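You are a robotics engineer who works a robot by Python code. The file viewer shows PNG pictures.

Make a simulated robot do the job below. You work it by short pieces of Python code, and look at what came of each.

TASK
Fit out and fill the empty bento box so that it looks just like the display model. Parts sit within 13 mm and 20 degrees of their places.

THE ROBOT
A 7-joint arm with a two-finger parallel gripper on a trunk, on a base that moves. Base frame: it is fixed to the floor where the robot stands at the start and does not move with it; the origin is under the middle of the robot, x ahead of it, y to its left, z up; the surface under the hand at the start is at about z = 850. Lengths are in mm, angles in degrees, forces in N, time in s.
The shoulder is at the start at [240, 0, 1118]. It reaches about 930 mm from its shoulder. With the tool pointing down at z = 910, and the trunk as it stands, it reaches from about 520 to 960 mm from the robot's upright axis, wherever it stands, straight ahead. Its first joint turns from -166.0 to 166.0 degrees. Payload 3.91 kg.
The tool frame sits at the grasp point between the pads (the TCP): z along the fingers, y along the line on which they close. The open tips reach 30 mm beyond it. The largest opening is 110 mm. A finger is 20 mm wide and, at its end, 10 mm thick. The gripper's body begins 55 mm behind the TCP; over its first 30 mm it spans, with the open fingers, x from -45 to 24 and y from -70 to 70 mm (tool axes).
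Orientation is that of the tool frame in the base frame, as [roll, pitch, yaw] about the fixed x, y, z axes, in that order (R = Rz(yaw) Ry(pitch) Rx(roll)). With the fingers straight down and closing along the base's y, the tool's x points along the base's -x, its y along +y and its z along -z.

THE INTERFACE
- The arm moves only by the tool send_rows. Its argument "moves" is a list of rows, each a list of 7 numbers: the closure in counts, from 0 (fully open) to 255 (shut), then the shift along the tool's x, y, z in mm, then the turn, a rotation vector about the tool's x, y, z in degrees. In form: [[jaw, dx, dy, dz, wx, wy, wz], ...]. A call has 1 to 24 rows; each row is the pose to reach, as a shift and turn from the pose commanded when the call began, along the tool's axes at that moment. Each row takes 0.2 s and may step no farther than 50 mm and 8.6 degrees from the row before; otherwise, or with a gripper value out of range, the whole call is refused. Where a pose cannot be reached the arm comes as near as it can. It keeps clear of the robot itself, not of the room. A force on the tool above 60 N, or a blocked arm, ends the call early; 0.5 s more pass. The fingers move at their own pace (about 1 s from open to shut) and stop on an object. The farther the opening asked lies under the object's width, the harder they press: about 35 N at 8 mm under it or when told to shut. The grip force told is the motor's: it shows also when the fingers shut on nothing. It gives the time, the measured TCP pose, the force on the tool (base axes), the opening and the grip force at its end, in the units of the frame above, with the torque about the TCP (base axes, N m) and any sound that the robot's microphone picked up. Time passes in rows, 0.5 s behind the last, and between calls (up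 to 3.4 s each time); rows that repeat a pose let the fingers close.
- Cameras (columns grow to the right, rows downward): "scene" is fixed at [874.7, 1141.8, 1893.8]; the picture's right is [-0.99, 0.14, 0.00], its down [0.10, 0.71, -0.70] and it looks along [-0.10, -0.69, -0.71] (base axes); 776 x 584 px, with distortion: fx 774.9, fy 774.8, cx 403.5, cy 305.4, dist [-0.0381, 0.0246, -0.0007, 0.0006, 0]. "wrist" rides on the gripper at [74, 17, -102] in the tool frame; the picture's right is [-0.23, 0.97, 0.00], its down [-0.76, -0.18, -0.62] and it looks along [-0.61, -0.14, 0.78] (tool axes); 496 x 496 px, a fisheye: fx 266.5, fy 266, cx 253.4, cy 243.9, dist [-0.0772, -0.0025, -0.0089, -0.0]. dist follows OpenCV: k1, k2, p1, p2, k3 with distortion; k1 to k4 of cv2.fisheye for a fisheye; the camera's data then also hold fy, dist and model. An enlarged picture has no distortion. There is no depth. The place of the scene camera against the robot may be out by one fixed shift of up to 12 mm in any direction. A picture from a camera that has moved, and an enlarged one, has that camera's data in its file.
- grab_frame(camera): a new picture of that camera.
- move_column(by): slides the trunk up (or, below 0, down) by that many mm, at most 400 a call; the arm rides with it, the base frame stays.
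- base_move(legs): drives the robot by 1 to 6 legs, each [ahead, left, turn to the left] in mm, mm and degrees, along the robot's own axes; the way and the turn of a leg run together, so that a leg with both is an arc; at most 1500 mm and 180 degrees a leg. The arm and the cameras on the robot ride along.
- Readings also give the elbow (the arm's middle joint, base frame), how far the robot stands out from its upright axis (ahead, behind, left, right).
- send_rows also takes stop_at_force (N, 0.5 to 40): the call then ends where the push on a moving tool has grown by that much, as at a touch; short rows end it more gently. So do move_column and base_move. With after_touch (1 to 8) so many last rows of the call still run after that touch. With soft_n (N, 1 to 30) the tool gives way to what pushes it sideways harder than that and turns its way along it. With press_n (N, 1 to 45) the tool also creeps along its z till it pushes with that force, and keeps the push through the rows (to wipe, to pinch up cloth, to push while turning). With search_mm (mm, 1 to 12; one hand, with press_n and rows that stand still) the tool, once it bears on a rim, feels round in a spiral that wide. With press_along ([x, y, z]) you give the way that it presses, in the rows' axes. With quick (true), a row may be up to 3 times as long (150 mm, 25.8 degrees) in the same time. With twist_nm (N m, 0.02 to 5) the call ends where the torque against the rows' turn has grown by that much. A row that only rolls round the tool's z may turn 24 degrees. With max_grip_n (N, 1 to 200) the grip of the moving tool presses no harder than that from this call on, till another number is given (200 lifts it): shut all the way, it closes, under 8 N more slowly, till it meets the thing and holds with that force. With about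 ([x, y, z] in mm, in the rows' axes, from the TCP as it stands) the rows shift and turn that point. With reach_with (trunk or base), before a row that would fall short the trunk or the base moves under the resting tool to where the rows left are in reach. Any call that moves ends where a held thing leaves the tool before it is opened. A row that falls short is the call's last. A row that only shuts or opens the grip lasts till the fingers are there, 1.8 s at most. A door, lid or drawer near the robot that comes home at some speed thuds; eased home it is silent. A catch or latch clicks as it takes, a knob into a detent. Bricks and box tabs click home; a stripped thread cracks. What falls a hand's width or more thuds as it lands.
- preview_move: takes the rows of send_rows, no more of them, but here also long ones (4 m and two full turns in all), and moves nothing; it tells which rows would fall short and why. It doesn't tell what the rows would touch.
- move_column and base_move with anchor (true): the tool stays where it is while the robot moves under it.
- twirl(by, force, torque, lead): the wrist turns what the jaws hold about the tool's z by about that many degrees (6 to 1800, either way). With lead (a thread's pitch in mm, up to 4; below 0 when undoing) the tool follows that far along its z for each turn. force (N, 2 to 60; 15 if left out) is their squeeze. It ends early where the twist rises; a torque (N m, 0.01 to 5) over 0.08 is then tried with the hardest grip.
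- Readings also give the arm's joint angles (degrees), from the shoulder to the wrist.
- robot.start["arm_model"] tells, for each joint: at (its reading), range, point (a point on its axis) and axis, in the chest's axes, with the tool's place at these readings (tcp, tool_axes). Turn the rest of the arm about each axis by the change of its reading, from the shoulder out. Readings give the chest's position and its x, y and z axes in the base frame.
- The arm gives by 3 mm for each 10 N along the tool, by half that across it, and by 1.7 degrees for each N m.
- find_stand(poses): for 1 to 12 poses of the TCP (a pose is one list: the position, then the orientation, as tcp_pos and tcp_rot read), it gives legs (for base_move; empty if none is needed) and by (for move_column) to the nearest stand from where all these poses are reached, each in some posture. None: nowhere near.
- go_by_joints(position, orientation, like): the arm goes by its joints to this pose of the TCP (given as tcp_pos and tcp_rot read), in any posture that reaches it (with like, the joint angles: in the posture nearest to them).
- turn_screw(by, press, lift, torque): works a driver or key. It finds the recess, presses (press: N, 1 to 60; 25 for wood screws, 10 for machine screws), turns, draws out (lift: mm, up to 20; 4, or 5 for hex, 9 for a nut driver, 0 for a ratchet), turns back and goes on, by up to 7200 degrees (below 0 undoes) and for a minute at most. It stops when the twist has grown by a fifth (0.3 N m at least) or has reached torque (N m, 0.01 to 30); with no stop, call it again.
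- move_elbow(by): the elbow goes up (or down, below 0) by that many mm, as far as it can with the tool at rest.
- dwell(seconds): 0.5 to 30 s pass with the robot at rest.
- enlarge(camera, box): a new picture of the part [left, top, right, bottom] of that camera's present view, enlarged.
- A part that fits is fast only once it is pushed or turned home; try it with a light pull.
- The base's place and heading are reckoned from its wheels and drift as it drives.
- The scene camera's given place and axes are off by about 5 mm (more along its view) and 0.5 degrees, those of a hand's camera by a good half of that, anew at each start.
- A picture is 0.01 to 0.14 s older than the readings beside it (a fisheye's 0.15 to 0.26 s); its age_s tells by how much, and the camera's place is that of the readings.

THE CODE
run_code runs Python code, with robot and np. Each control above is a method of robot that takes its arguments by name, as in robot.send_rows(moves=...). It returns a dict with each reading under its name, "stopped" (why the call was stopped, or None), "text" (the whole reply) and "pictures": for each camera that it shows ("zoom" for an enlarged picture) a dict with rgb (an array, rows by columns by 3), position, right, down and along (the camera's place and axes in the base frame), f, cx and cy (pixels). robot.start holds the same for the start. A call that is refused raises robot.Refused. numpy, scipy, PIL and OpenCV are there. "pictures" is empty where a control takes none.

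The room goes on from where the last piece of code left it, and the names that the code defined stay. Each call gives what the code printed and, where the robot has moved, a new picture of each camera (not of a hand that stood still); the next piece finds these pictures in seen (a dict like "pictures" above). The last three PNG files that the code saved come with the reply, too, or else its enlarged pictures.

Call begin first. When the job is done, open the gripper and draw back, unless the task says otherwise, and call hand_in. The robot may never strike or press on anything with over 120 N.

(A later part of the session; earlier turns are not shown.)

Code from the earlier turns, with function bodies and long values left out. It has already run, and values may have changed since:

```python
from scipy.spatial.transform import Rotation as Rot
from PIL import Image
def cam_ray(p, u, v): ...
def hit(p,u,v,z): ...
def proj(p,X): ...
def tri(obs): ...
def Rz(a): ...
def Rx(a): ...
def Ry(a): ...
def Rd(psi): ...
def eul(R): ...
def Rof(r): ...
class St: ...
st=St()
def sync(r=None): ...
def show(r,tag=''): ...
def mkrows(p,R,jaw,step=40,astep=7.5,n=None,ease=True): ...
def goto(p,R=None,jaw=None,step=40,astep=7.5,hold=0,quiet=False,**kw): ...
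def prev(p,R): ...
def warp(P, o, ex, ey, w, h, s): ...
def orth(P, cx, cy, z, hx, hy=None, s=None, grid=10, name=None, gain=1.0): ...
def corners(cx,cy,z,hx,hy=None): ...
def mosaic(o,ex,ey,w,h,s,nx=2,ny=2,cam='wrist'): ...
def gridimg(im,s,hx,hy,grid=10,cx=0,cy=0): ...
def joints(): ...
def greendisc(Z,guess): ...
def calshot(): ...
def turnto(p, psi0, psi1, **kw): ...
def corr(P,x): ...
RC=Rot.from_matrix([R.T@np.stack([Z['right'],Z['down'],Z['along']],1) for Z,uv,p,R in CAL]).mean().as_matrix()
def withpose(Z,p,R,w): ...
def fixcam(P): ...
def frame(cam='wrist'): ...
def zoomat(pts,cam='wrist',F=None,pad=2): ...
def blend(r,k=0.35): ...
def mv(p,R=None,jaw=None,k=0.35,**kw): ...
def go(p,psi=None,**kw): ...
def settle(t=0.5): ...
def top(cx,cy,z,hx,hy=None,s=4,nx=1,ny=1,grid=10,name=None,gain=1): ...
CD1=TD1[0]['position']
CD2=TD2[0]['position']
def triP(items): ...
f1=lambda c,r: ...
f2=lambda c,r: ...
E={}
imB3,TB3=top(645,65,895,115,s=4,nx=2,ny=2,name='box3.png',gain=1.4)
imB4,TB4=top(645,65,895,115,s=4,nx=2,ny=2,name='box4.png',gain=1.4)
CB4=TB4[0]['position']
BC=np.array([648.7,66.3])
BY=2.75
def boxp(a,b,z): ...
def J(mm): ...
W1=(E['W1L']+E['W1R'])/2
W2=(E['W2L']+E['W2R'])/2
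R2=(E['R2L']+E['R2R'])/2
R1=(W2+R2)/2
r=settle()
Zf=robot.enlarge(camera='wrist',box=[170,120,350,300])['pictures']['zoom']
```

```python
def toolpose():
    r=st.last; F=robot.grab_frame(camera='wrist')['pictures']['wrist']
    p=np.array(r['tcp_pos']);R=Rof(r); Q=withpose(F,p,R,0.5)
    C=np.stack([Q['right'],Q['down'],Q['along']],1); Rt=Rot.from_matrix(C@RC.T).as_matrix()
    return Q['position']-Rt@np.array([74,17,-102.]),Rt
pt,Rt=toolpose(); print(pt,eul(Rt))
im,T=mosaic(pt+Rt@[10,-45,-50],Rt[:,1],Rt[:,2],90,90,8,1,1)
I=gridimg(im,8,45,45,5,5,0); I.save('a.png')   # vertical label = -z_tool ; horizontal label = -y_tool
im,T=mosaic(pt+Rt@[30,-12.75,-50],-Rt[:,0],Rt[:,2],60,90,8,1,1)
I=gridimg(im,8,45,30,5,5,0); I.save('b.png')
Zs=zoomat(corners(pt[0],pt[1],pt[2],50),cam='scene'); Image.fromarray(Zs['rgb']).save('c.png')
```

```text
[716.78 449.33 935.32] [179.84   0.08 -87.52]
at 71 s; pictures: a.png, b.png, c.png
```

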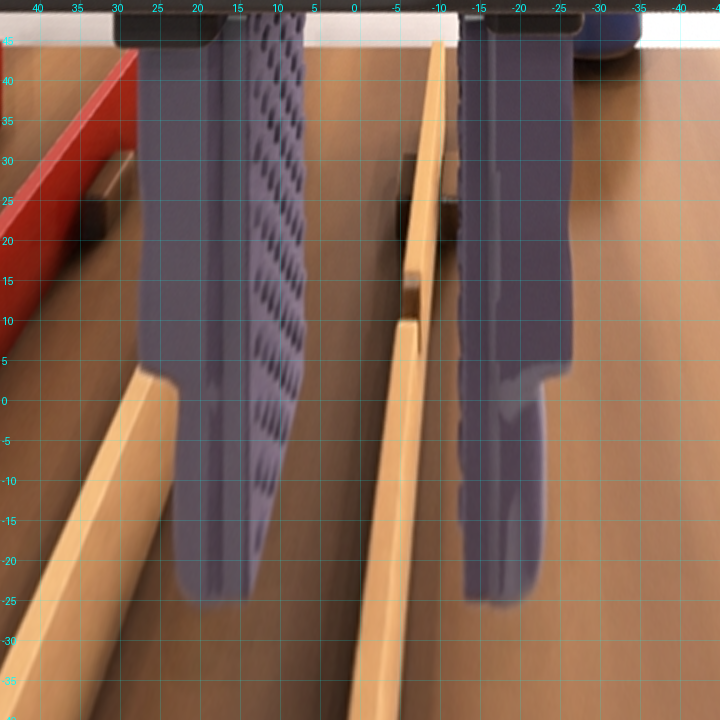

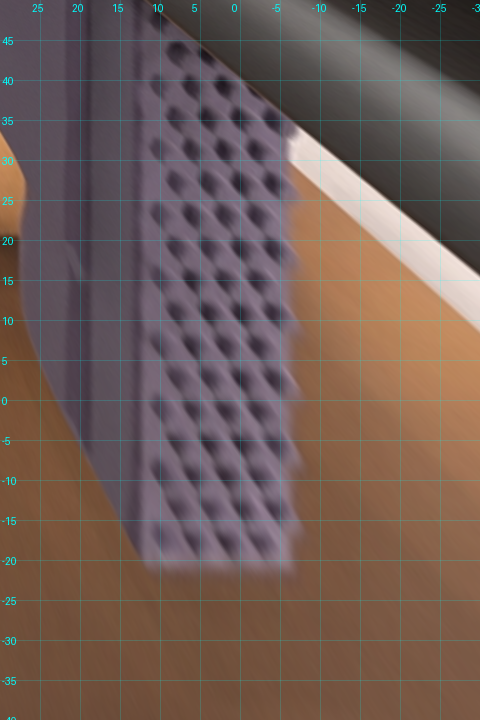

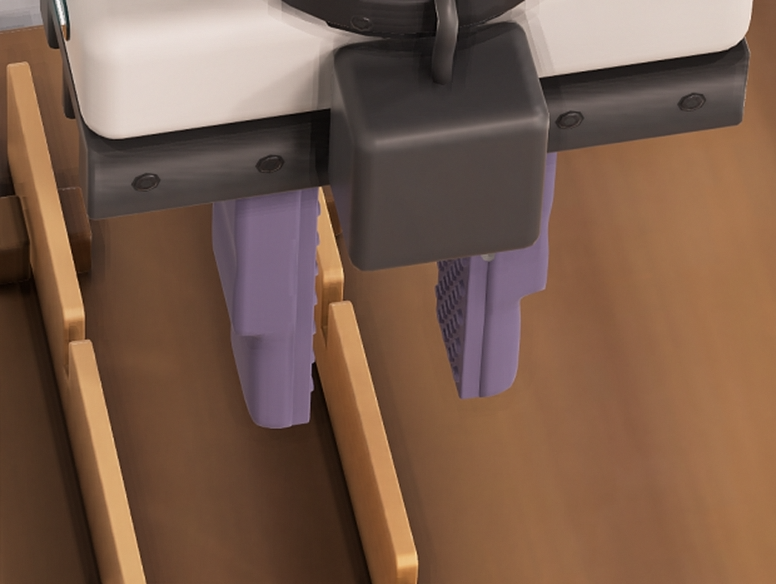

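```python
def grip(jaw=255,n=2,**kw):
    st.jaw=jaw
    r=robot.send_rows(moves=[[jaw,0,0,0,0,0,0]]*n,**kw); st.last=r; show(r,'grip'); 
    if r['stopped']: sync(r)
    return r
def sound(r):
    for l in r['text'].split('\n'):
        if not any(l.startswith(k) for k in('clock','tcp_','force:','torque:','finger_gap','grip_force','joint','elbow','trunk','robot x','stands','chest')): print('  >>',l)
r=mv([W1[0],W1[1],901],stop_at_force=6,step=10,k=0); show(r)
r=grip(255,3); sound(r)
r=mv([W1[0],W1[1],925],step=6,stop_at_force=8,k=0); show(r); sound(r)
r=mv([W1[0],W1[1],975],step=20); show(r); sound(r)
```

```text
t 72.3 p [718.6, 450.6, 901.7] rot [-179.9, -0.1, -87.4] F [-0.9, 0.3, 0.3] gap 25.5 gf 0.1 stop None
grip t 73.7 p [718.6, 450.5, 901.6] rot [180.0, 0.0, -87.4] F [0.0, -0.3, -0.3] gap 2.7 gf 34.7 stop None
  >> mean force: [-0.2, -0.02, -0.2]
 t 75.0 p [719.0, 449.8, 925.9] rot [-179.9, 0.0, -87.4] F [0.2, 0.0, 0.1] gap 2.7 gf 35.0 stop None
 t 76.1 p [719.3, 448.9, 976.3] rot [180.0, -0.1, -87.4] F [0.6, 0.8, 0.3] gap 2.7 gf 35.0 stop None
at 76 s; pictures: scene, wrist
```

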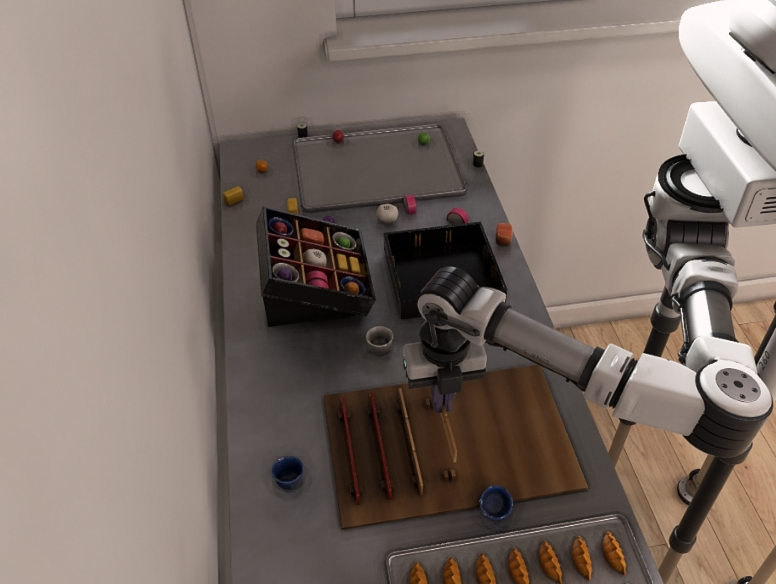

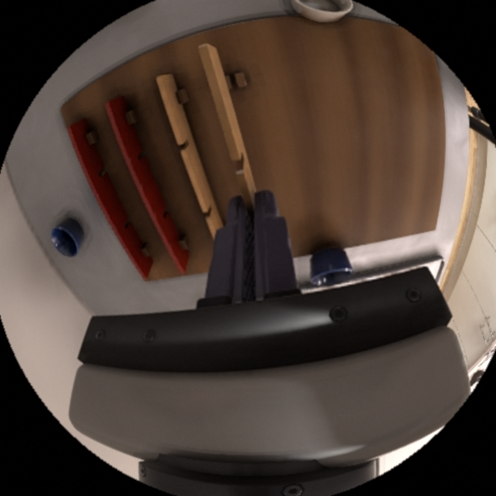

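```python
PIT=31.5
go(boxp(PIT,0,976),90+BY)
go(boxp(PIT,0,943),90+BY,step=15); r=settle(); show(r); pt,Rt=toolpose(); print(pt,eul(Rt),boxp(PIT,0,943))
im,T=top(BC[0]+PIT,BC[1],889,28,108,s=4,nx=2,ny=1,name='a.png',gain=1.4)
e=boxp(PIT,-90,889); im,T=top(e[0],e[1],889,20,20,s=16,name='b.png',gain=1.4,grid=5)
Zs=zoomat([boxp(PIT+a,b,z) for a in(-30,30) for b in(-100,100) for z in(860,935)],cam='scene'); Image.fromarray(Zs['rgb']).save('c.png')
```

```text
t 80.2 p [680.5, 67.9, 941.7] rot [-179.9, -0.1, -87.4] F [0.0, 0.2, -0.4] gap 2.7 gf 35.0 stop None
[680.07  68.82 941.9 ] [-179.92   -0.02  -87.37] [680.16  67.81 943.  ]
at 80 s; pictures: scene, wrist, a.png, b.png, c.png
```

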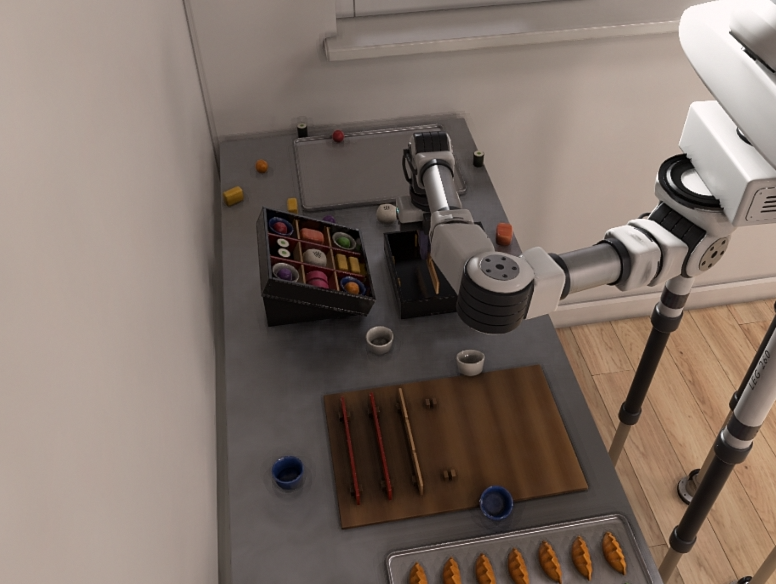

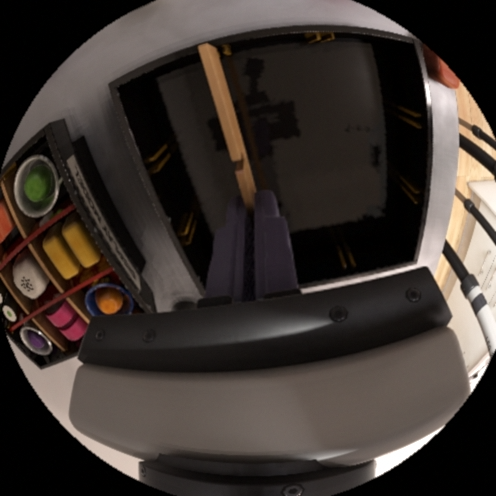

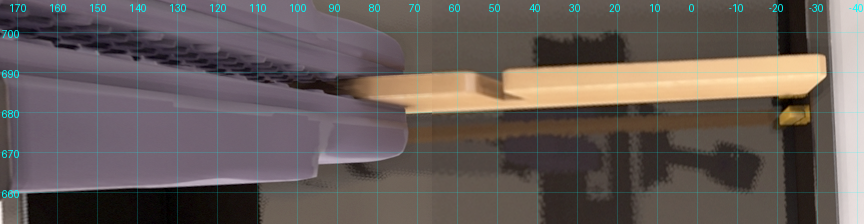

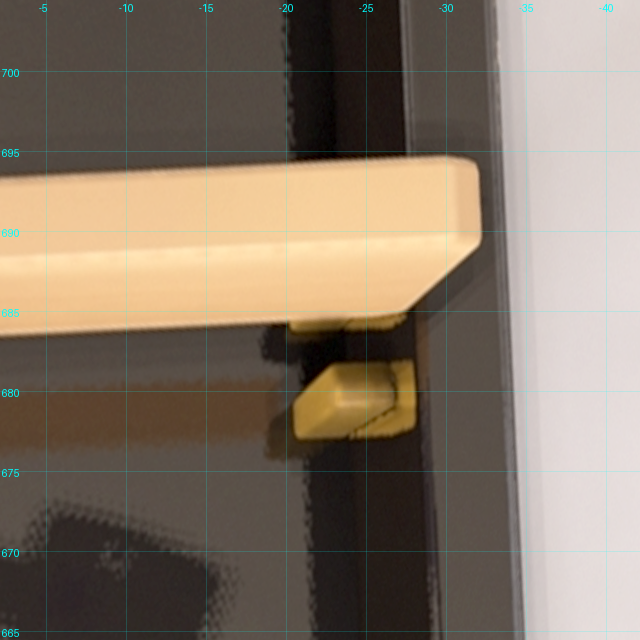

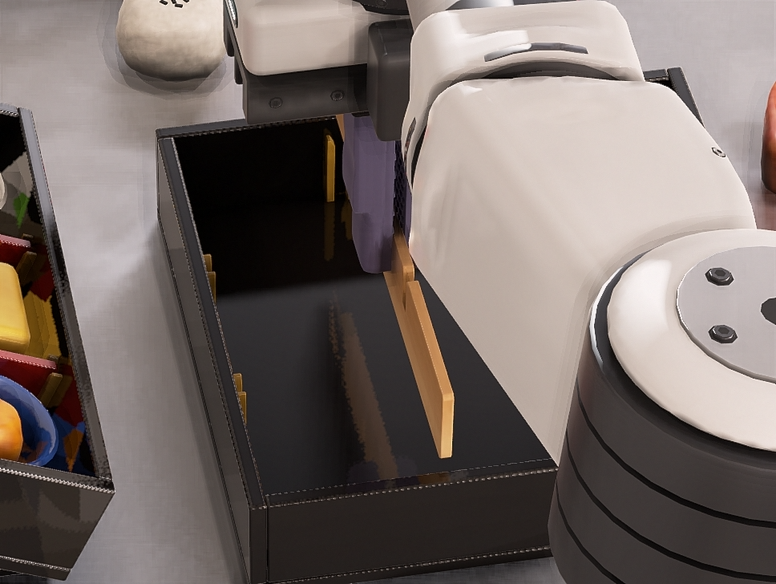

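```python
def rel(d,**kw):
    kw.setdefault('k',0)
    return mv(st.p+np.array(d,float),st.R,**kw) if False else _rel(d,**kw)
def _rel(d,k=0,**kw):
    kw.setdefault('quiet',True)
    r=goto(st.p+np.array(d,float),st.R,**kw); show(r); sound(r); return r
r=rel([-0.6,-0.5,-5],step=3,stop_at_force=4)
if not r['stopped']: r=rel([0,0,-16],step=2,stop_at_force=4)
e=boxp(PIT,-90,889); settle(); im,T=top(e[0],e[1],886,20,20,s=16,name='b.png',gain=1.4,grid=5)
Zs=zoomat([boxp(PIT+a,b,z) for a in(-30,30) for b in(-100,100) for z in(860,935)],cam='scene'); Image.fromarray(Zs['rgb']).save('c.png')
```

```text
t 81.1 p [678.0, 68.1, 937.2] rot [-179.9, -0.1, -87.4] F [0.4, 0.1, -0.2] gap 2.7 gf 35.2 stop None
 t 83.2 p [679.0, 68.8, 921.9] rot [179.9, 0.0, -87.4] F [-2.9, 0.6, 2.1] gap 2.7 gf 34.4 stop None
at 84 s; pictures: scene, wrist, b.png, c.png
```

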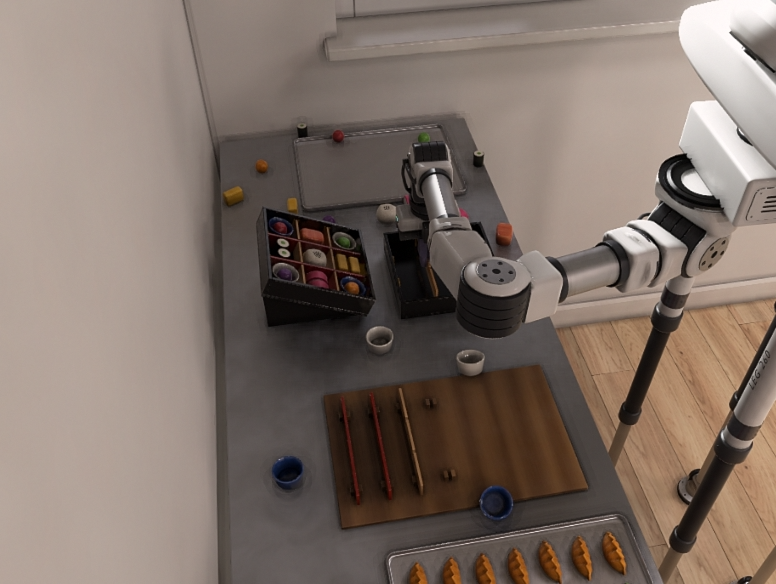

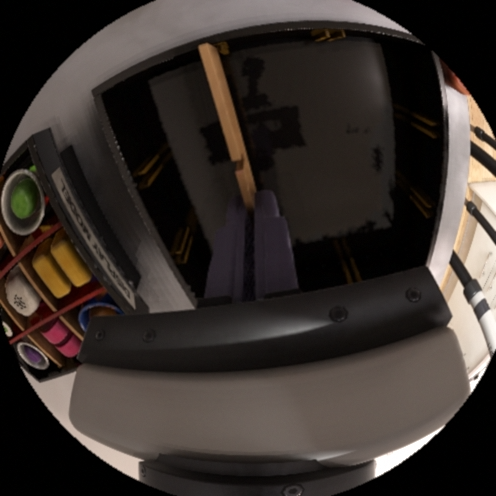

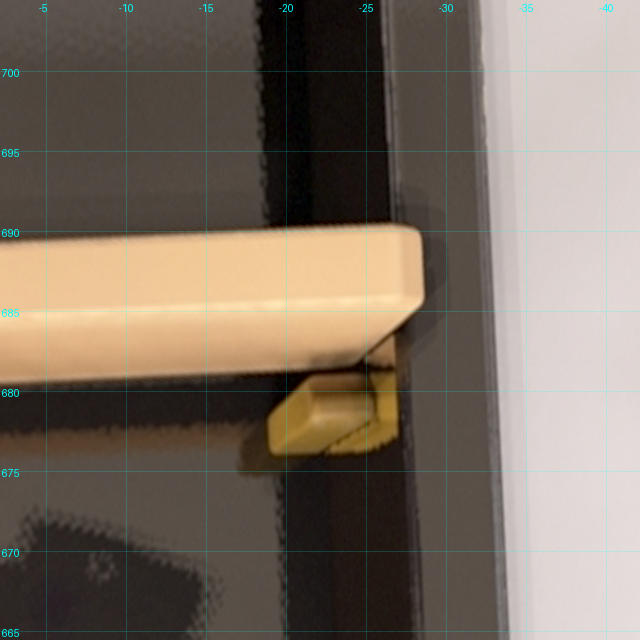

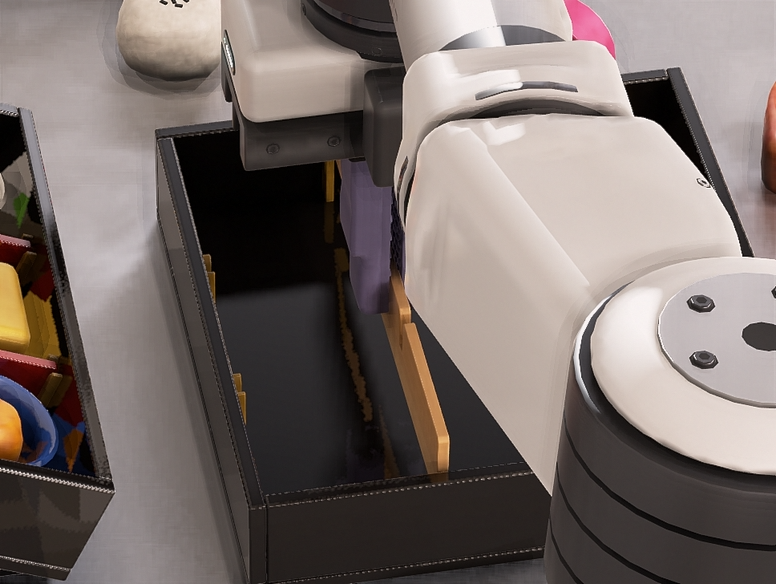

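```python
r=settle(); print(r['force'],r['torque'])
r=rel([-0.5,0,-10],step=2,stop_at_force=5,hold=2); print(r['torque'])
if not r['stopped']: r=rel([0,0,-18],step=1.5,stop_at_force=5); print(r['torque'])
r=settle(); show(r); print(r['torque'])
```

```text
[-2.9, 0.4, -0.4] [0.0, 0.08, -0.05]
 t 86.0 p [680.2, 67.7, 911.7] rot [-180.0, 0.0, -87.3] F [-0.8, 0.5, 0.1] gap 2.7 gf 34.9 stop None
  >> mean force: [-0.41, 0.13, -0.12]
[0.0, -0.04, -0.03]
STOP t 88.7 p [679.5, 67.5, 899.9] rot [-179.9, 0.1, -87.3] F [0.9, 0.7, 0.0] gap 2.7 gf 35.4 stop stopped in row 11: the force on the tool changed by as much as was asked; the commanded pose now lies on the row's line, as far along as the tool got
 t 88.7 p [679.5, 67.5, 899.9] rot [-179.9, 0.1, -87.3] F [0.9, 0.7, 0.0] gap 2.7 gf 35.4 stop stopped in row 11: the force on the tool changed by as much as was asked; the commanded pose now lies on the row's line, as far along as the tool got
  >> stopped in row 11: the force on the tool changed by as much as was asked; the commanded pose now lies on the row's line, as far along as the tool got
[0.04, 0.0, -0.04]
 t 89.2 p [679.5, 67.5, 899.9] rot [-179.9, 0.1, -87.3] F [0.2, 0.0, -0.3] gap 2.7 gf 35.3 stop None
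[0.05, -0.01, -0.06]
at 89 s; pictures: scene, wrist
```

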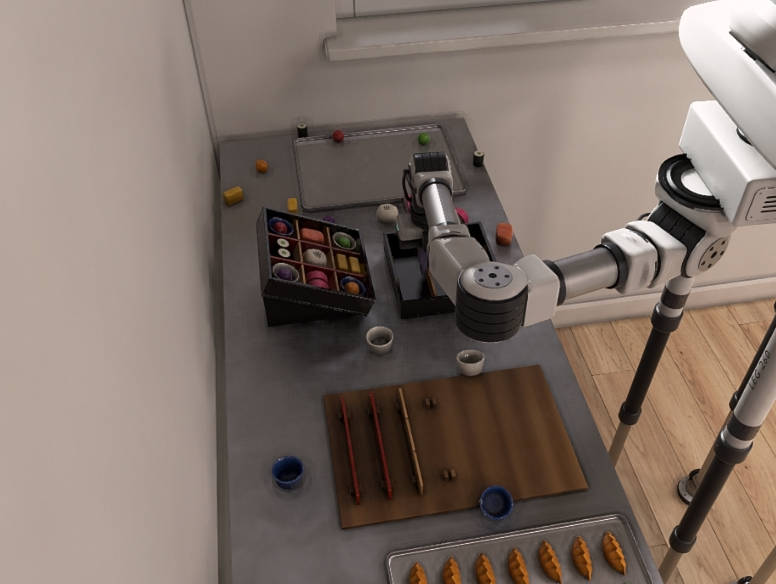

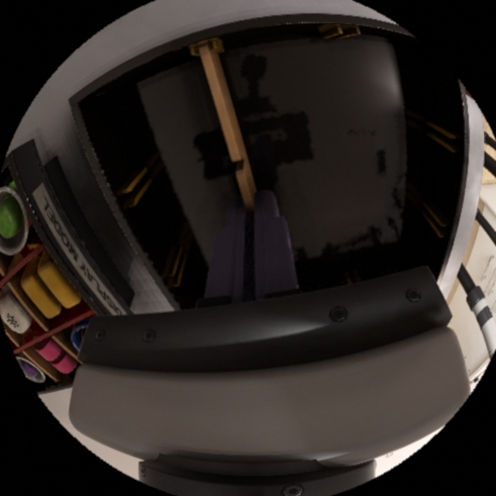

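```python
r=rel([0,0,-1.5],step=0.5,hold=2); print(r['torque'])
r=grip(J(24),2); sound(r)
r=rel([0,0,45],step=15)
go([660,110,1030],90); r=settle()
im,T=top(648,66,886,112,s=4,nx=2,ny=2,name='a.png',gain=1.4)
```

```text
t 90.2 p [679.5, 67.5, 899.9] rot [-179.9, 0.1, -87.3] F [0.4, 0.4, 5.1] gap 2.7 gf 35.3 stop None
  >> mean force: [-0.33, 0.81, 4.91]
[0.05, 0.01, 0.01]
grip t 91.8 p [679.5, 67.5, 900.0] rot [-179.9, 0.1, -87.3] F [1.2, -0.2, 0.5] gap 23.8 gf 0.1 stop None
  >> mean force: [0.14, -0.12, 0.0]
 t 92.8 p [678.0, 68.1, 941.9] rot [-179.9, 0.1, -87.3] F [-0.4, -0.9, -0.1] gap 23.8 gf 0.0 stop None
at 94 s; pictures: scene, wrist, a.png
```

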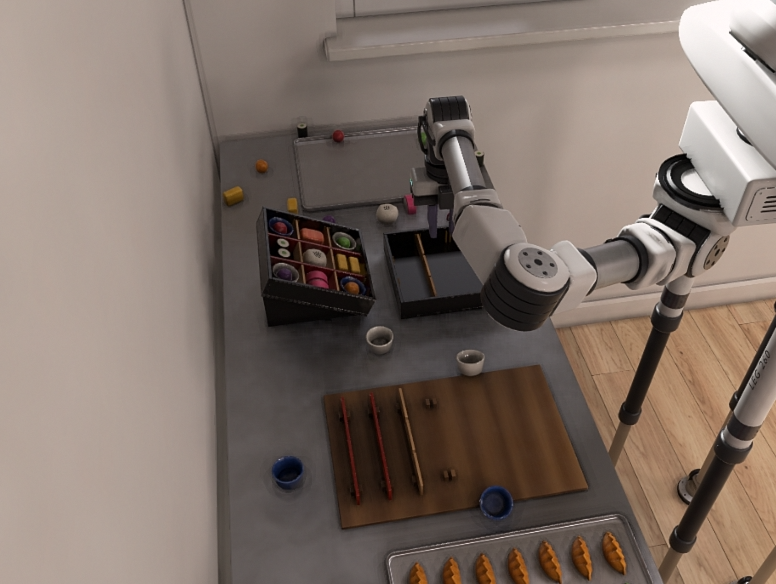

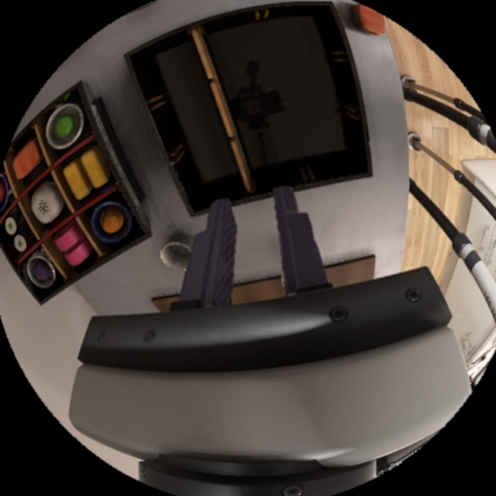

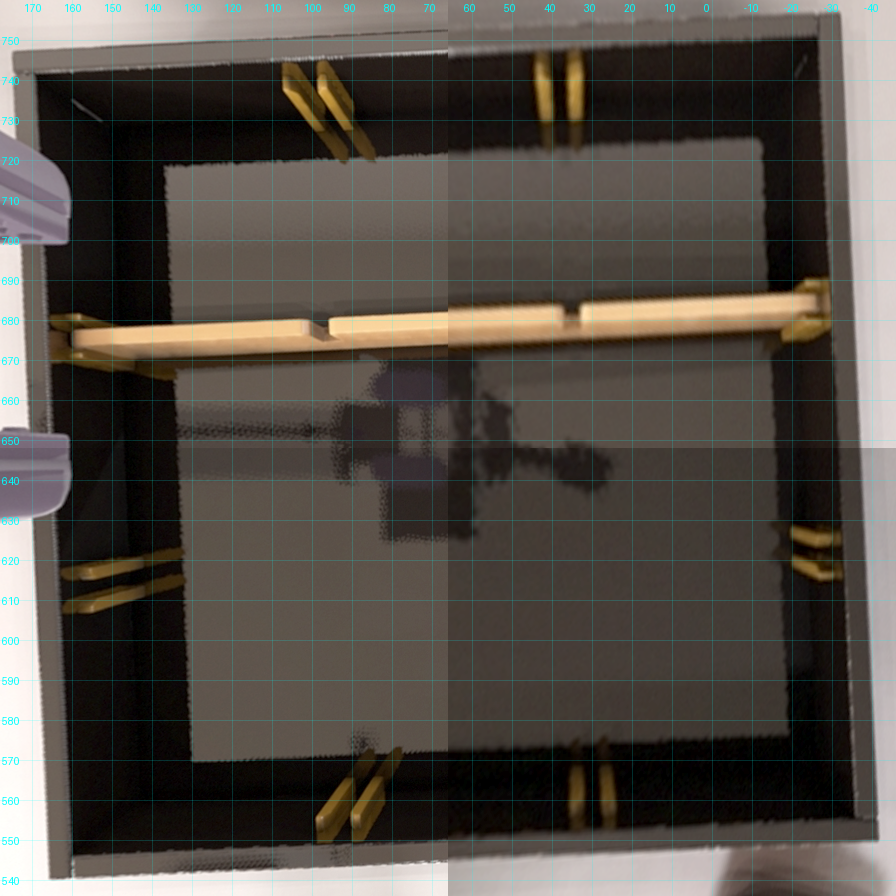

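```python
BC=np.array([648.5,66.0])
def pickdiv(C):
    go([C[0],C[1],990],92.7,jaw=J(26))
    go([C[0],C[1],935],92.7); r=settle(); show(r)
    r=mv([C[0],C[1],901],stop_at_force=6,step=10,k=0); show(r)
    assert not r['stopped']
    r=grip(255,3); sound(r); pt,Rt=toolpose(); print('grasp at',pt,'offset of divider in tool',Rt.T@(C-pt))
    r=mv([C[0],C[1],925],step=6,stop_at_force=8,k=0); show(r); sound(r)
    assert not r['stopped']
    r=mv([C[0],C[1],976],step=20); show(r); sound(r)
pickdiv(W2)
go(boxp(-PIT,0,976),90+BY)
go(boxp(-PIT,0,943),90+BY,step=15); r=settle(); show(r); pt,Rt=toolpose(); print(pt,eul(Rt),boxp(-PIT,0,943))
im,T=top(BC[0]-PIT,BC[1],889,28,108,s=4,nx=2,ny=1,name='a.png',gain=1.4)
e=boxp(-PIT,-90,889); im,T=top(e[0],e[1],889,20,20,s=16,name='b.png',gain=1.4,grid=5); print(T[0]['position'])
```

```text
t 97.4 p [768.2, 452.9, 934.7] rot [179.9, -0.2, -87.0] F [-0.2, 0.5, 0.3] gap 25.8 gf 0.0 stop None
ERR [ 2.65  1.59 -0.3 ] rce: 0.0
joint angles: [-72.3, 90.2, 86.6, 108.4, 88.5, 93.3, 51.0]
elbow: [459.3, 635.4, 1116.8]
joints allow a turn about the tool's z of: [120.0, -220.0]
trunk travel left (down, up): [-634.0, 49.0]
robot x, y, heading: [74.0, 302.6, -0.1]
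stands out: [751.0, 340.0, 399.0, 340.0]
chest position: [214.5, 301.7, 1115.6]
chest axes: [[1.0, 0.0036, -0.0001], [-0.0036, 1.0, 0.0], [0.0001, 0.0, 1.0]]
 t 97.9 p [767.9, 453.0, 935.2] rot [179.9, -0.2, -87.0] F [-0.3, 0.4, 0.2] gap 25.8 gf 0.0 stop None
 t 99.8 p [764.4, 450.9, 901.7] rot [179.9, -0.2, -87.0] F [0.4, -0.6, 1.1] gap 25.8 gf 0.1 stop None
grip t 100.9 p [764.6, 450.7, 901.6] rot [180.0, 0.4, -87.2] F [-0.2, -0.3, 0.6] gap 2.8 gf 35.0 stop None
  >> mean force: [0.45, 0.43, 0.18]
grasp at [764.82 450.49 900.99] offset of divider in tool [-0.71 -0.78 11.07]
 t 102.3 p [764.8, 451.5, 926.2] rot [180.0, 0.4, -87.1] F [-0.4, 0.6, 0.0] gap 2.8 gf 34.5 stop None
 t 103.4 p [765.4, 451.9, 975.1] rot [179.9, 0.4, -87.1] F [-0.1, -0.1, 0.1] gap 2.8 gf 35.4 stop None
 t 107.6 p [616.0, 63.7, 943.7] rot [-180.0, 0.1, -87.5] F [-0.5, -0.3, -0.3] gap 2.8 gf 34.9 stop None
[615.57  64.02 943.34] [179.95   0.1  -87.46] [617.04  64.49 943.  ]
[ 603.26  -11.78 1045.46]
at 108 s; pictures: scene, wrist, a.png, b.png
```

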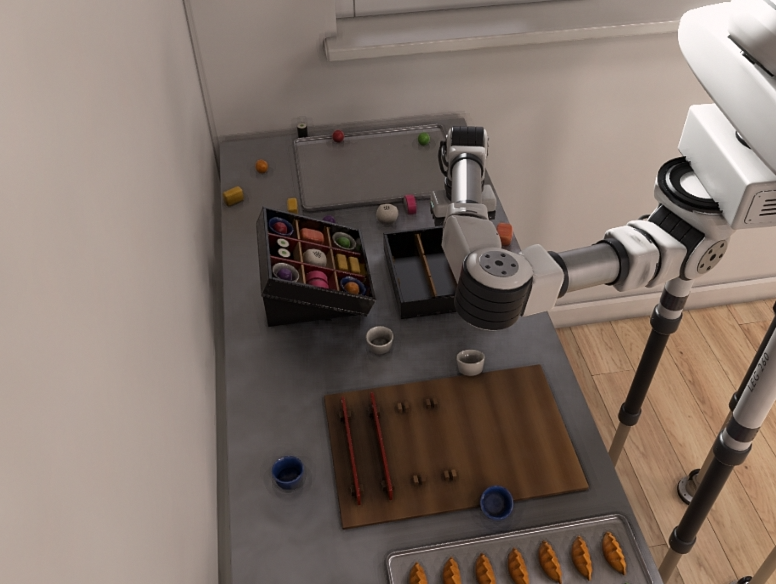

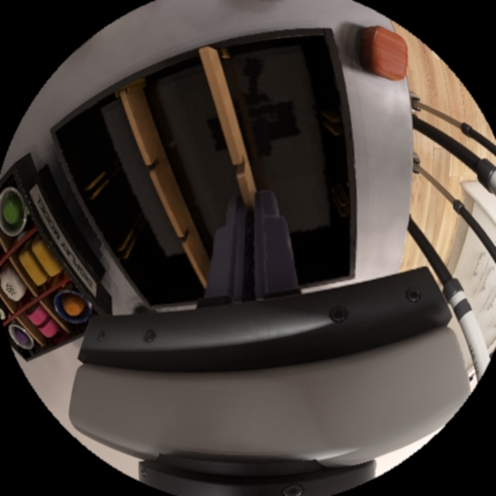

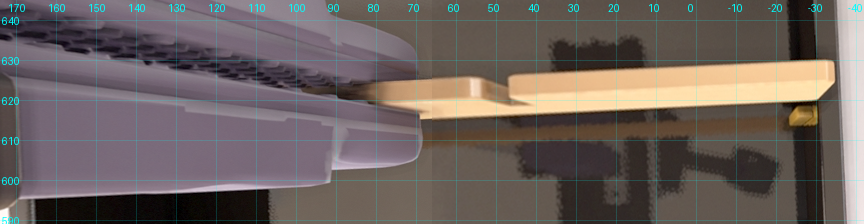

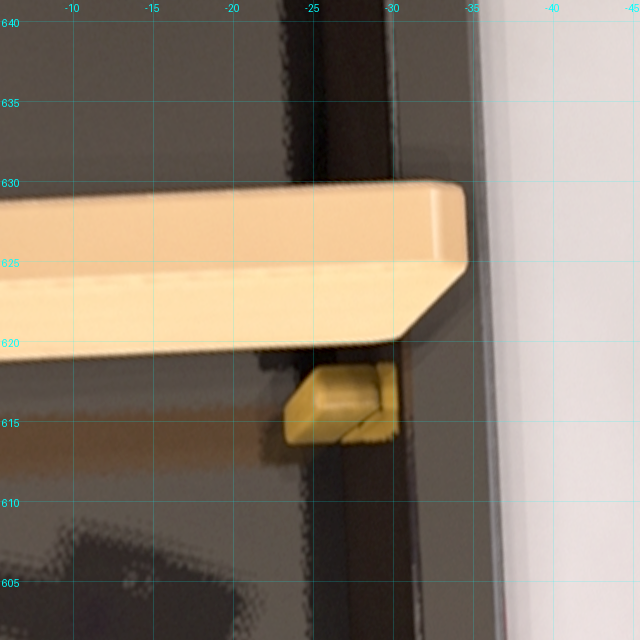

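```python
st_R=Rz(0.15)@st.R
r=goto(st.p+[0.2,0.6,-5],st_R,step=3,stop_at_force=4); 
if not r['stopped']: r=rel([0,0,-18],step=2,stop_at_force=5,hold=2); print(r['torque'])
e=boxp(-PIT,-90,889); settle(); im,T=top(e[0],e[1],886,20,20,s=16,name='b.png',gain=1.4,grid=5)
```

```text
t 108.3 p [615.9, 63.3, 937.7] rot [179.9, 0.1, -87.5] F [0.1, -0.8, 0.7] gap 2.8 gf 35.1 stop None
 t 110.7 p [617.3, 63.3, 921.0] rot [179.8, 0.1, -87.2] F [-1.1, 0.2, 0.5] gap 2.8 gf 35.2 stop None
  >> mean force: [-0.91, 0.3, -0.13]
[0.01, 0.06, -0.07]
at 111 s; pictures: scene, wrist, b.png
```

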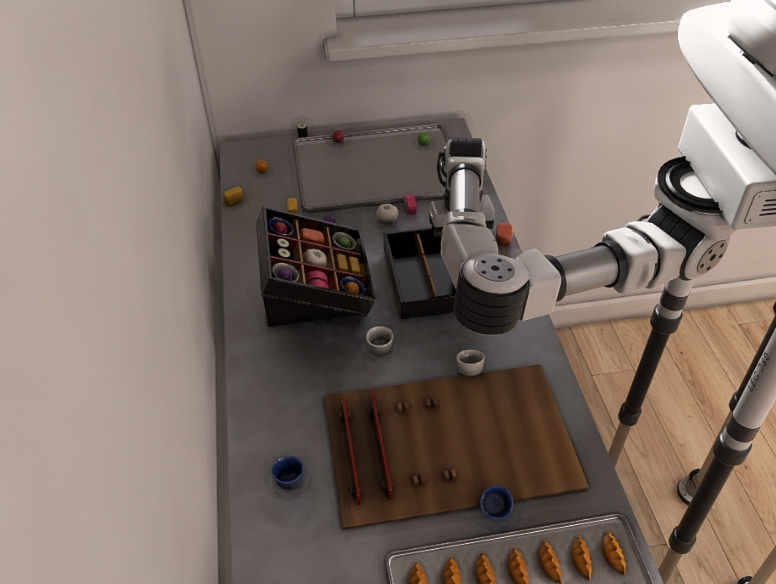

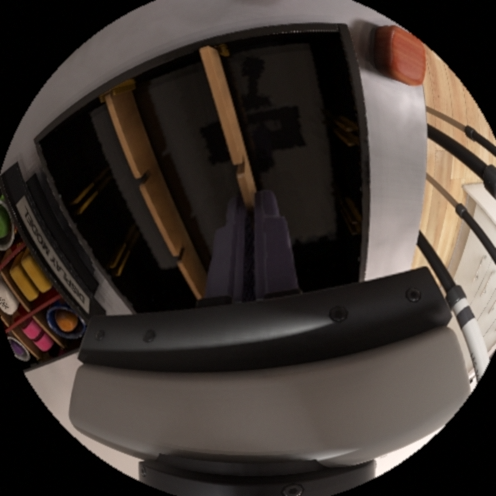

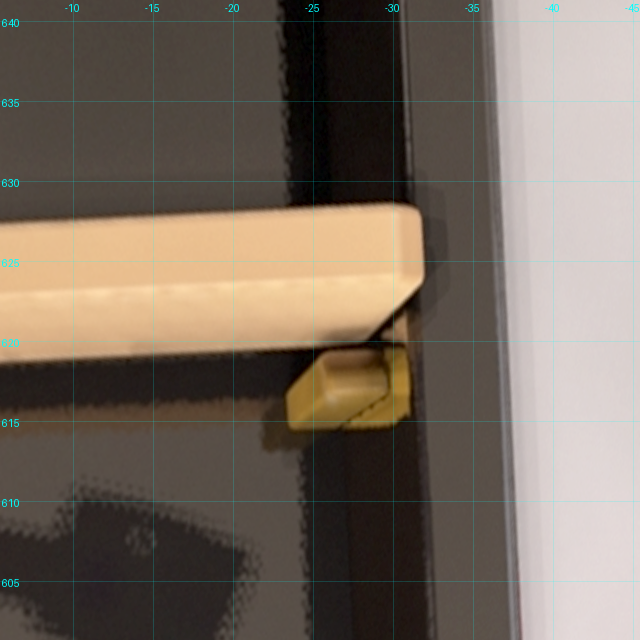

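```python
def seat(dx=0,dy=0,down=27):
    r=rel([dx,dy,-down],step=1.5,stop_at_force=5); print(r['torque'])
    return r
r=seat(-0.2)
assert r['tcp_pos'][2]<902
r=rel([0,0,-1.0],step=0.5,hold=2); print(r['torque'])
r=grip(J(24),2); sound(r)
r=rel([0,0,45],step=15)
go([690,50,1030],0); r=settle(); print(r['joint angles'])
im,T=top(648,66,886,112,s=4,nx=2,ny=2,name='a.png',gain=1.4); print(T[0]['position'])
```

```text
STOP t 115.2 p [617.6, 63.7, 899.4] rot [179.9, 0.2, -87.2] F [0.7, 0.0, 0.9] gap 2.8 gf 34.4 stop stopped in row 17: the force on the tool changed by as much as was asked; the commanded pose now lies on the row's line, as far along as the tool got
 t 115.2 p [617.6, 63.7, 899.4] rot [179.9, 0.2, -87.2] F [0.7, 0.0, 0.9] gap 2.8 gf 34.4 stop stopped in row 17: the force on the tool changed by as much as was asked; the commanded pose now lies on the row's line, as far along as the tool got
  >> stopped in row 17: the force on the tool changed by as much as was asked; the commanded pose now lies on the row's line, as far along as the tool got
[0.09, 0.01, -0.08]
 t 116.3 p [617.6, 64.1, 899.2] rot [179.9, 0.3, -87.1] F [0.1, 0.6, 1.9] gap 2.8 gf 35.4 stop None
  >> mean force: [0.06, -0.4, 2.48]
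[0.17, -0.03, -0.08]
grip t 117.5 p [617.1, 63.1, 898.8] rot [179.9, -0.3, -87.1] F [-0.1, 0.0, 0.4] gap 23.8 gf 0.1 stop None
  >> mean force: [0.08, 0.04, 1.32]
 t 118.7 p [616.3, 63.9, 943.4] rot [179.9, -0.3, -87.1] F [0.1, -0.1, 0.0] gap 23.8 gf 0.0 stop None
[-22.7, 100.3, 78.3, 110.9, 76.2, 97.2, 89.9]
[ 613.81   66.99 1132.19]
at 122 s; pictures: scene, wrist, a.png
```

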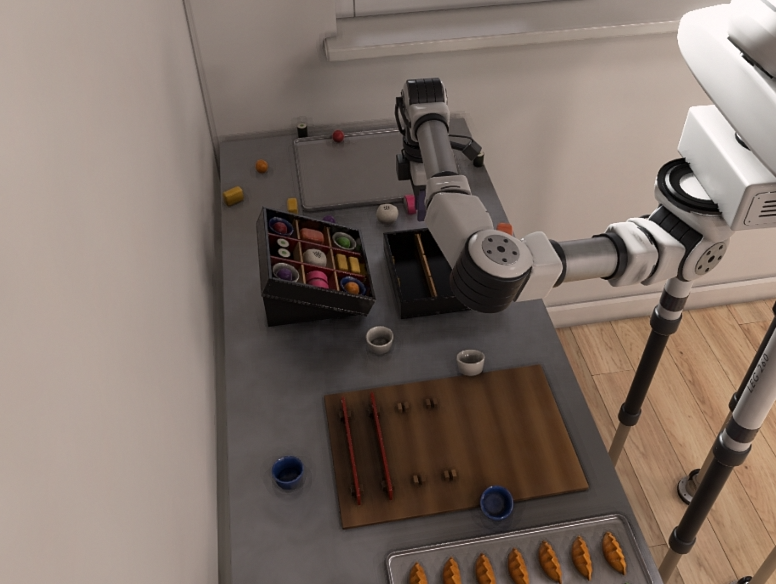

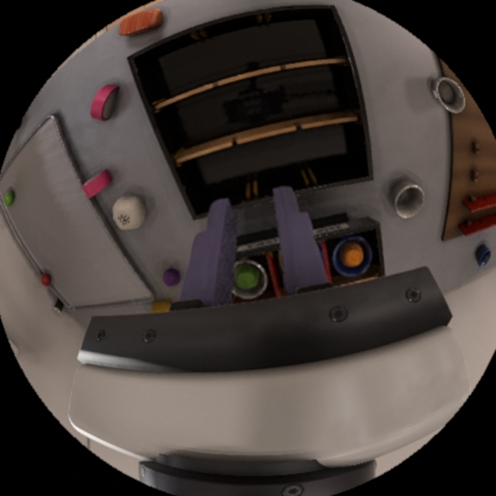

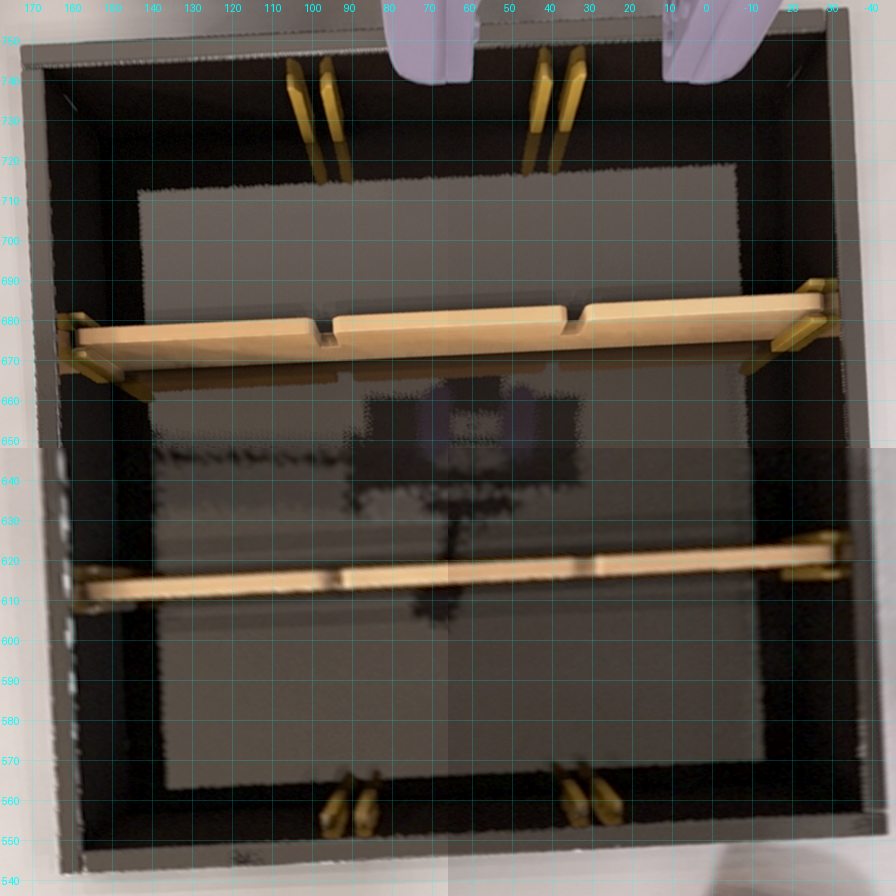

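```python
BC=np.array([648.6,65.2])
pickdiv(R1)
go([760,330,990],92.7)
go(boxp(0,-PIT,985),BY)
go(boxp(0,-PIT,943),BY,step=15); r=settle(); show(r); pt,Rt=toolpose(); print(pt,eul(Rt),boxp(0,-PIT,943))
e=boxp(-50,-PIT,0); im,T=top(e[0],e[1],887,56,28,s=8,nx=1,ny=2,name='a.png',gain=1.4,grid=5)
e=boxp(-90,-PIT,889); im,T=top(e[0],e[1],889,20,20,s=16,name='b.png',gain=1.4,grid=5); print(T[0]['position'])
Zs=zoomat([boxp(a,-PIT+b,z) for b in(-30,30) for a in(-100,100) for z in(860,935)],cam='scene'); Image.fromarray(Zs['rgb']).save('c.png')
```

```text
t 126.5 p [812.2, 454.4, 934.1] rot [-179.7, 0.0, -87.2] F [0.6, -0.2, -0.2] gap 26.1 gf 0.1 stop None
 t 128.2 p [813.2, 451.2, 900.5] rot [-179.7, 0.0, -87.2] F [0.0, 0.3, -0.9] gap 26.1 gf 0.0 stop None
grip t 129.4 p [813.2, 451.2, 900.5] rot [-179.7, 0.0, -87.2] F [-0.2, -0.3, -0.2] gap 2.9 gf 35.5 stop None
  >> mean force: [-0.13, -0.03, 0.08]
grasp at [813.17 452.03 901.1 ] offset of divider in tool [-1.27 -0.53 11.37]
 t 130.9 p [812.9, 451.2, 926.4] rot [-179.7, 0.0, -87.2] F [-0.3, 0.0, 0.1] gap 2.9 gf 34.9 stop None
 t 131.9 p [812.0, 451.9, 978.1] rot [-179.6, 0.0, -87.2] F [-0.1, 0.5, -0.7] gap 2.9 gf 35.0 stop None
ERR [-1.7  -1.43  2.1 ] .0
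joint angles: [-66.1, 97.3, 85.1, 98.1, 82.2, 93.6, 54.9]
elbow: [491.4, 615.5, 1153.0]
joints allow a turn about the tool's z of: [110.0, -230.0]
trunk travel left (down, up): [-626.0, 56.0]
robot x, y, heading: [74.0, 302.6, -0.1]
stands out: [796.0, 340.0, 380.0, 340.0]
chest position: [215.0, 301.6, 1105.7]
chest axes: [[1.0, 0.0036, -0.0001], [-0.0036, 1.0, -0.0001], [0.0001, 0.0001, 1.0]]
 t 131.9 p [812.0, 451.9, 978.1] rot [-179.6, 0.0, -87.2] F [-0.1, 0.5, -0.7] gap 2.9 gf 35.0 stop None
 t 136.1 p [647.5, 34.6, 986.5] rot [180.0, -0.4, -177.3] F [0.1, 0.6, 0.1] gap 2.9 gf 35.5 stop None
ERR [-2.61  0.86  1.5 ] rce: 35.5
joint angles: [-20.5, 98.5, 82.0, 117.0, 78.5, 93.1, 80.2]
elbow: [659.4, 394.5, 1165.2]
joints allow a turn about the tool's z of: [90.0, -260.0]
trunk travel left (down, up): [-621.0, 62.0]
robot x, y, heading: [74.0, 302.6, -0.1]
stands out: [656.0, 340.0, 340.0, 340.0]
chest position: [214.9, 301.6, 1105.8]
chest axes: [[1.0, 0.0036, 0.0], [-0.0036, 1.0, -0.0001], [0.0, 0.0001, 1.0]]
 t 137.1 p [647.2, 35.1, 942.7] rot [-179.9, 0.1, -177.3] F [0.0, -0.3, -0.1] gap 2.9 gf 34.9 stop None
ERR [-2.91  1.36 -0.3 ] rce: 34.9
joint angles: [-20.6, 95.5, 86.4, 118.4, 83.6, 90.5, 79.5]
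elbow: [661.2, 390.6, 1141.1]
joints allow a turn about the tool's z of: [90.0, -260.0]
trunk travel left (down, up): [-621.0, 62.0]
robot x, y, heading: [74.0, 302.6, -0.1]
stands out: [655.0, 340.0, 340.0, 340.0]
chest position: [215.1, 301.8, 1103.7]
chest axes: [[1.0, 0.0036, 0.0001], [-0.0036, 1.0, 0.0], [-0.0001, 0.0, 1.0]]
 t 137.6 p [647.1, 35.1, 942.5] rot [-179.9, 0.1, -177.3] F [-0.4, 0.0, -0.1] gap 2.9 gf 34.7 stop None
[648.47  35.22 942.93] [-179.93    0.11 -177.27] [650.11  33.74 943.  ]
[ 572.59   47.49 1045.  ]
at 138 s; pictures: scene, wrist, a.png, b.png, c.png
```

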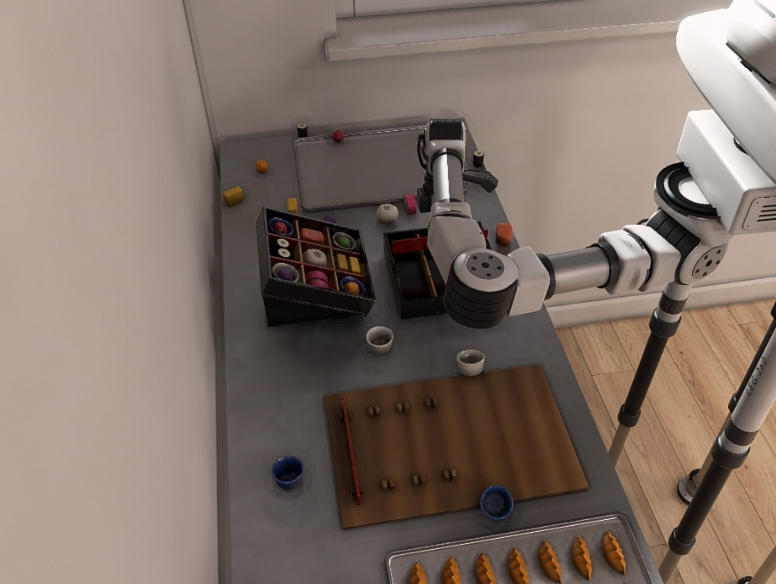

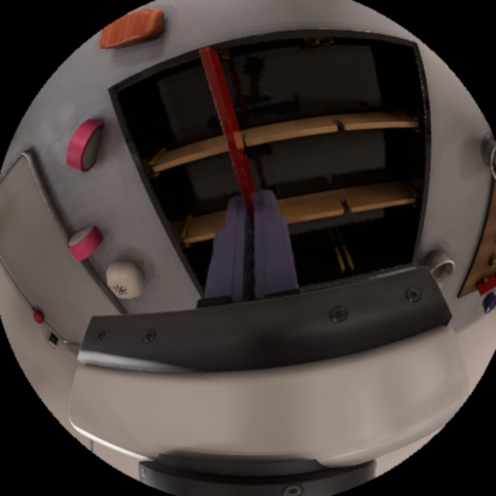

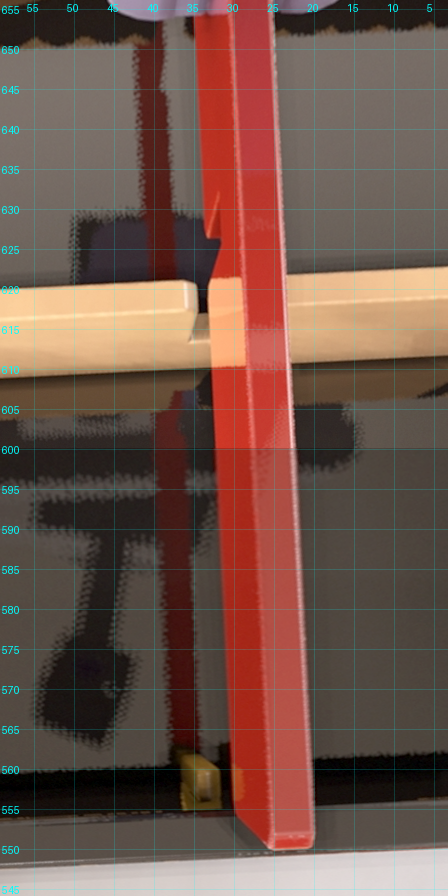

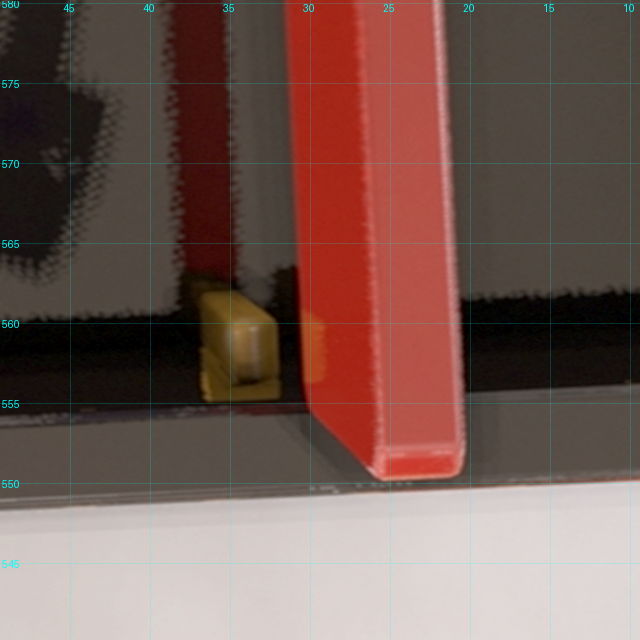

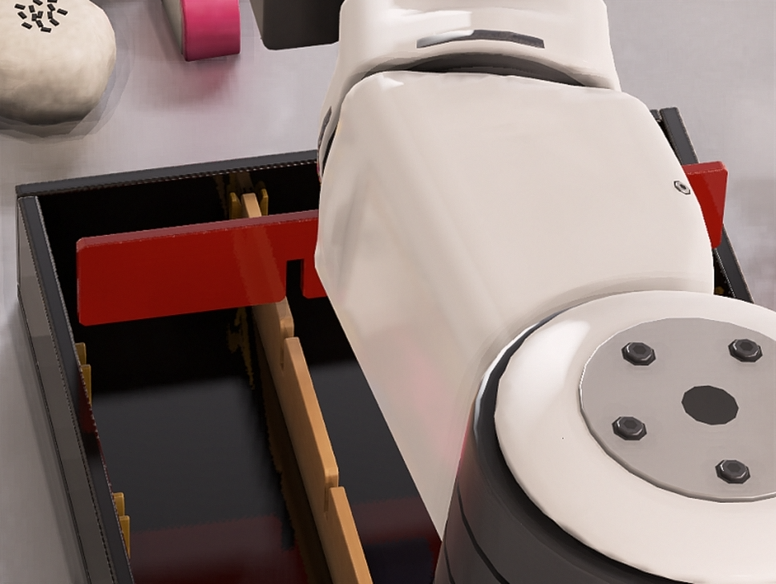

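```python
r=rel([0.9,0,-5],step=3,stop_at_force=4)
if not r['stopped']: r=rel([0,0,-16],step=2,stop_at_force=5,hold=2); print(r['torque'])
settle()
e=boxp(-50,-PIT,0); im,T=top(e[0],e[1],887,56,28,s=8,nx=1,ny=2,name='a.png',gain=1.4,grid=5)
Zs=zoomat([boxp(a,-PIT+b,z) for b in(-20,20) for a in(10,100) for z in(860,915)],cam='scene'); Image.fromarray(Zs['rgb']).save('c.png')
```

```text
t 138.3 p [649.5, 35.9, 938.4] rot [-179.9, 0.1, -177.3] F [0.4, -0.3, -0.2] gap 2.9 gf 35.1 stop None
STOP t 139.6 p [649.3, 35.1, 934.7] rot [-179.9, 0.1, -177.3] F [-1.8, -0.5, 1.1] gap 2.9 gf 35.0 stop stopped in row 4: the force on the tool changed by as much as was asked; the commanded pose now lies on the row's line, as far along as the tool got
 t 139.6 p [649.3, 35.1, 934.7] rot [-179.9, 0.1, -177.3] F [-1.8, -0.5, 1.1] gap 2.9 gf 35.0 stop stopped in row 4: the force on the tool changed by as much as was asked; the commanded pose now lies on the row's line, as far along as the tool got
  >> stopped in row 4: the force on the tool changed by as much as was asked; the commanded pose now lies on the row's line, as far along as the tool got
[-0.02, -0.04, 0.03]
at 140 s; pictures: scene, wrist, a.png, c.png
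```

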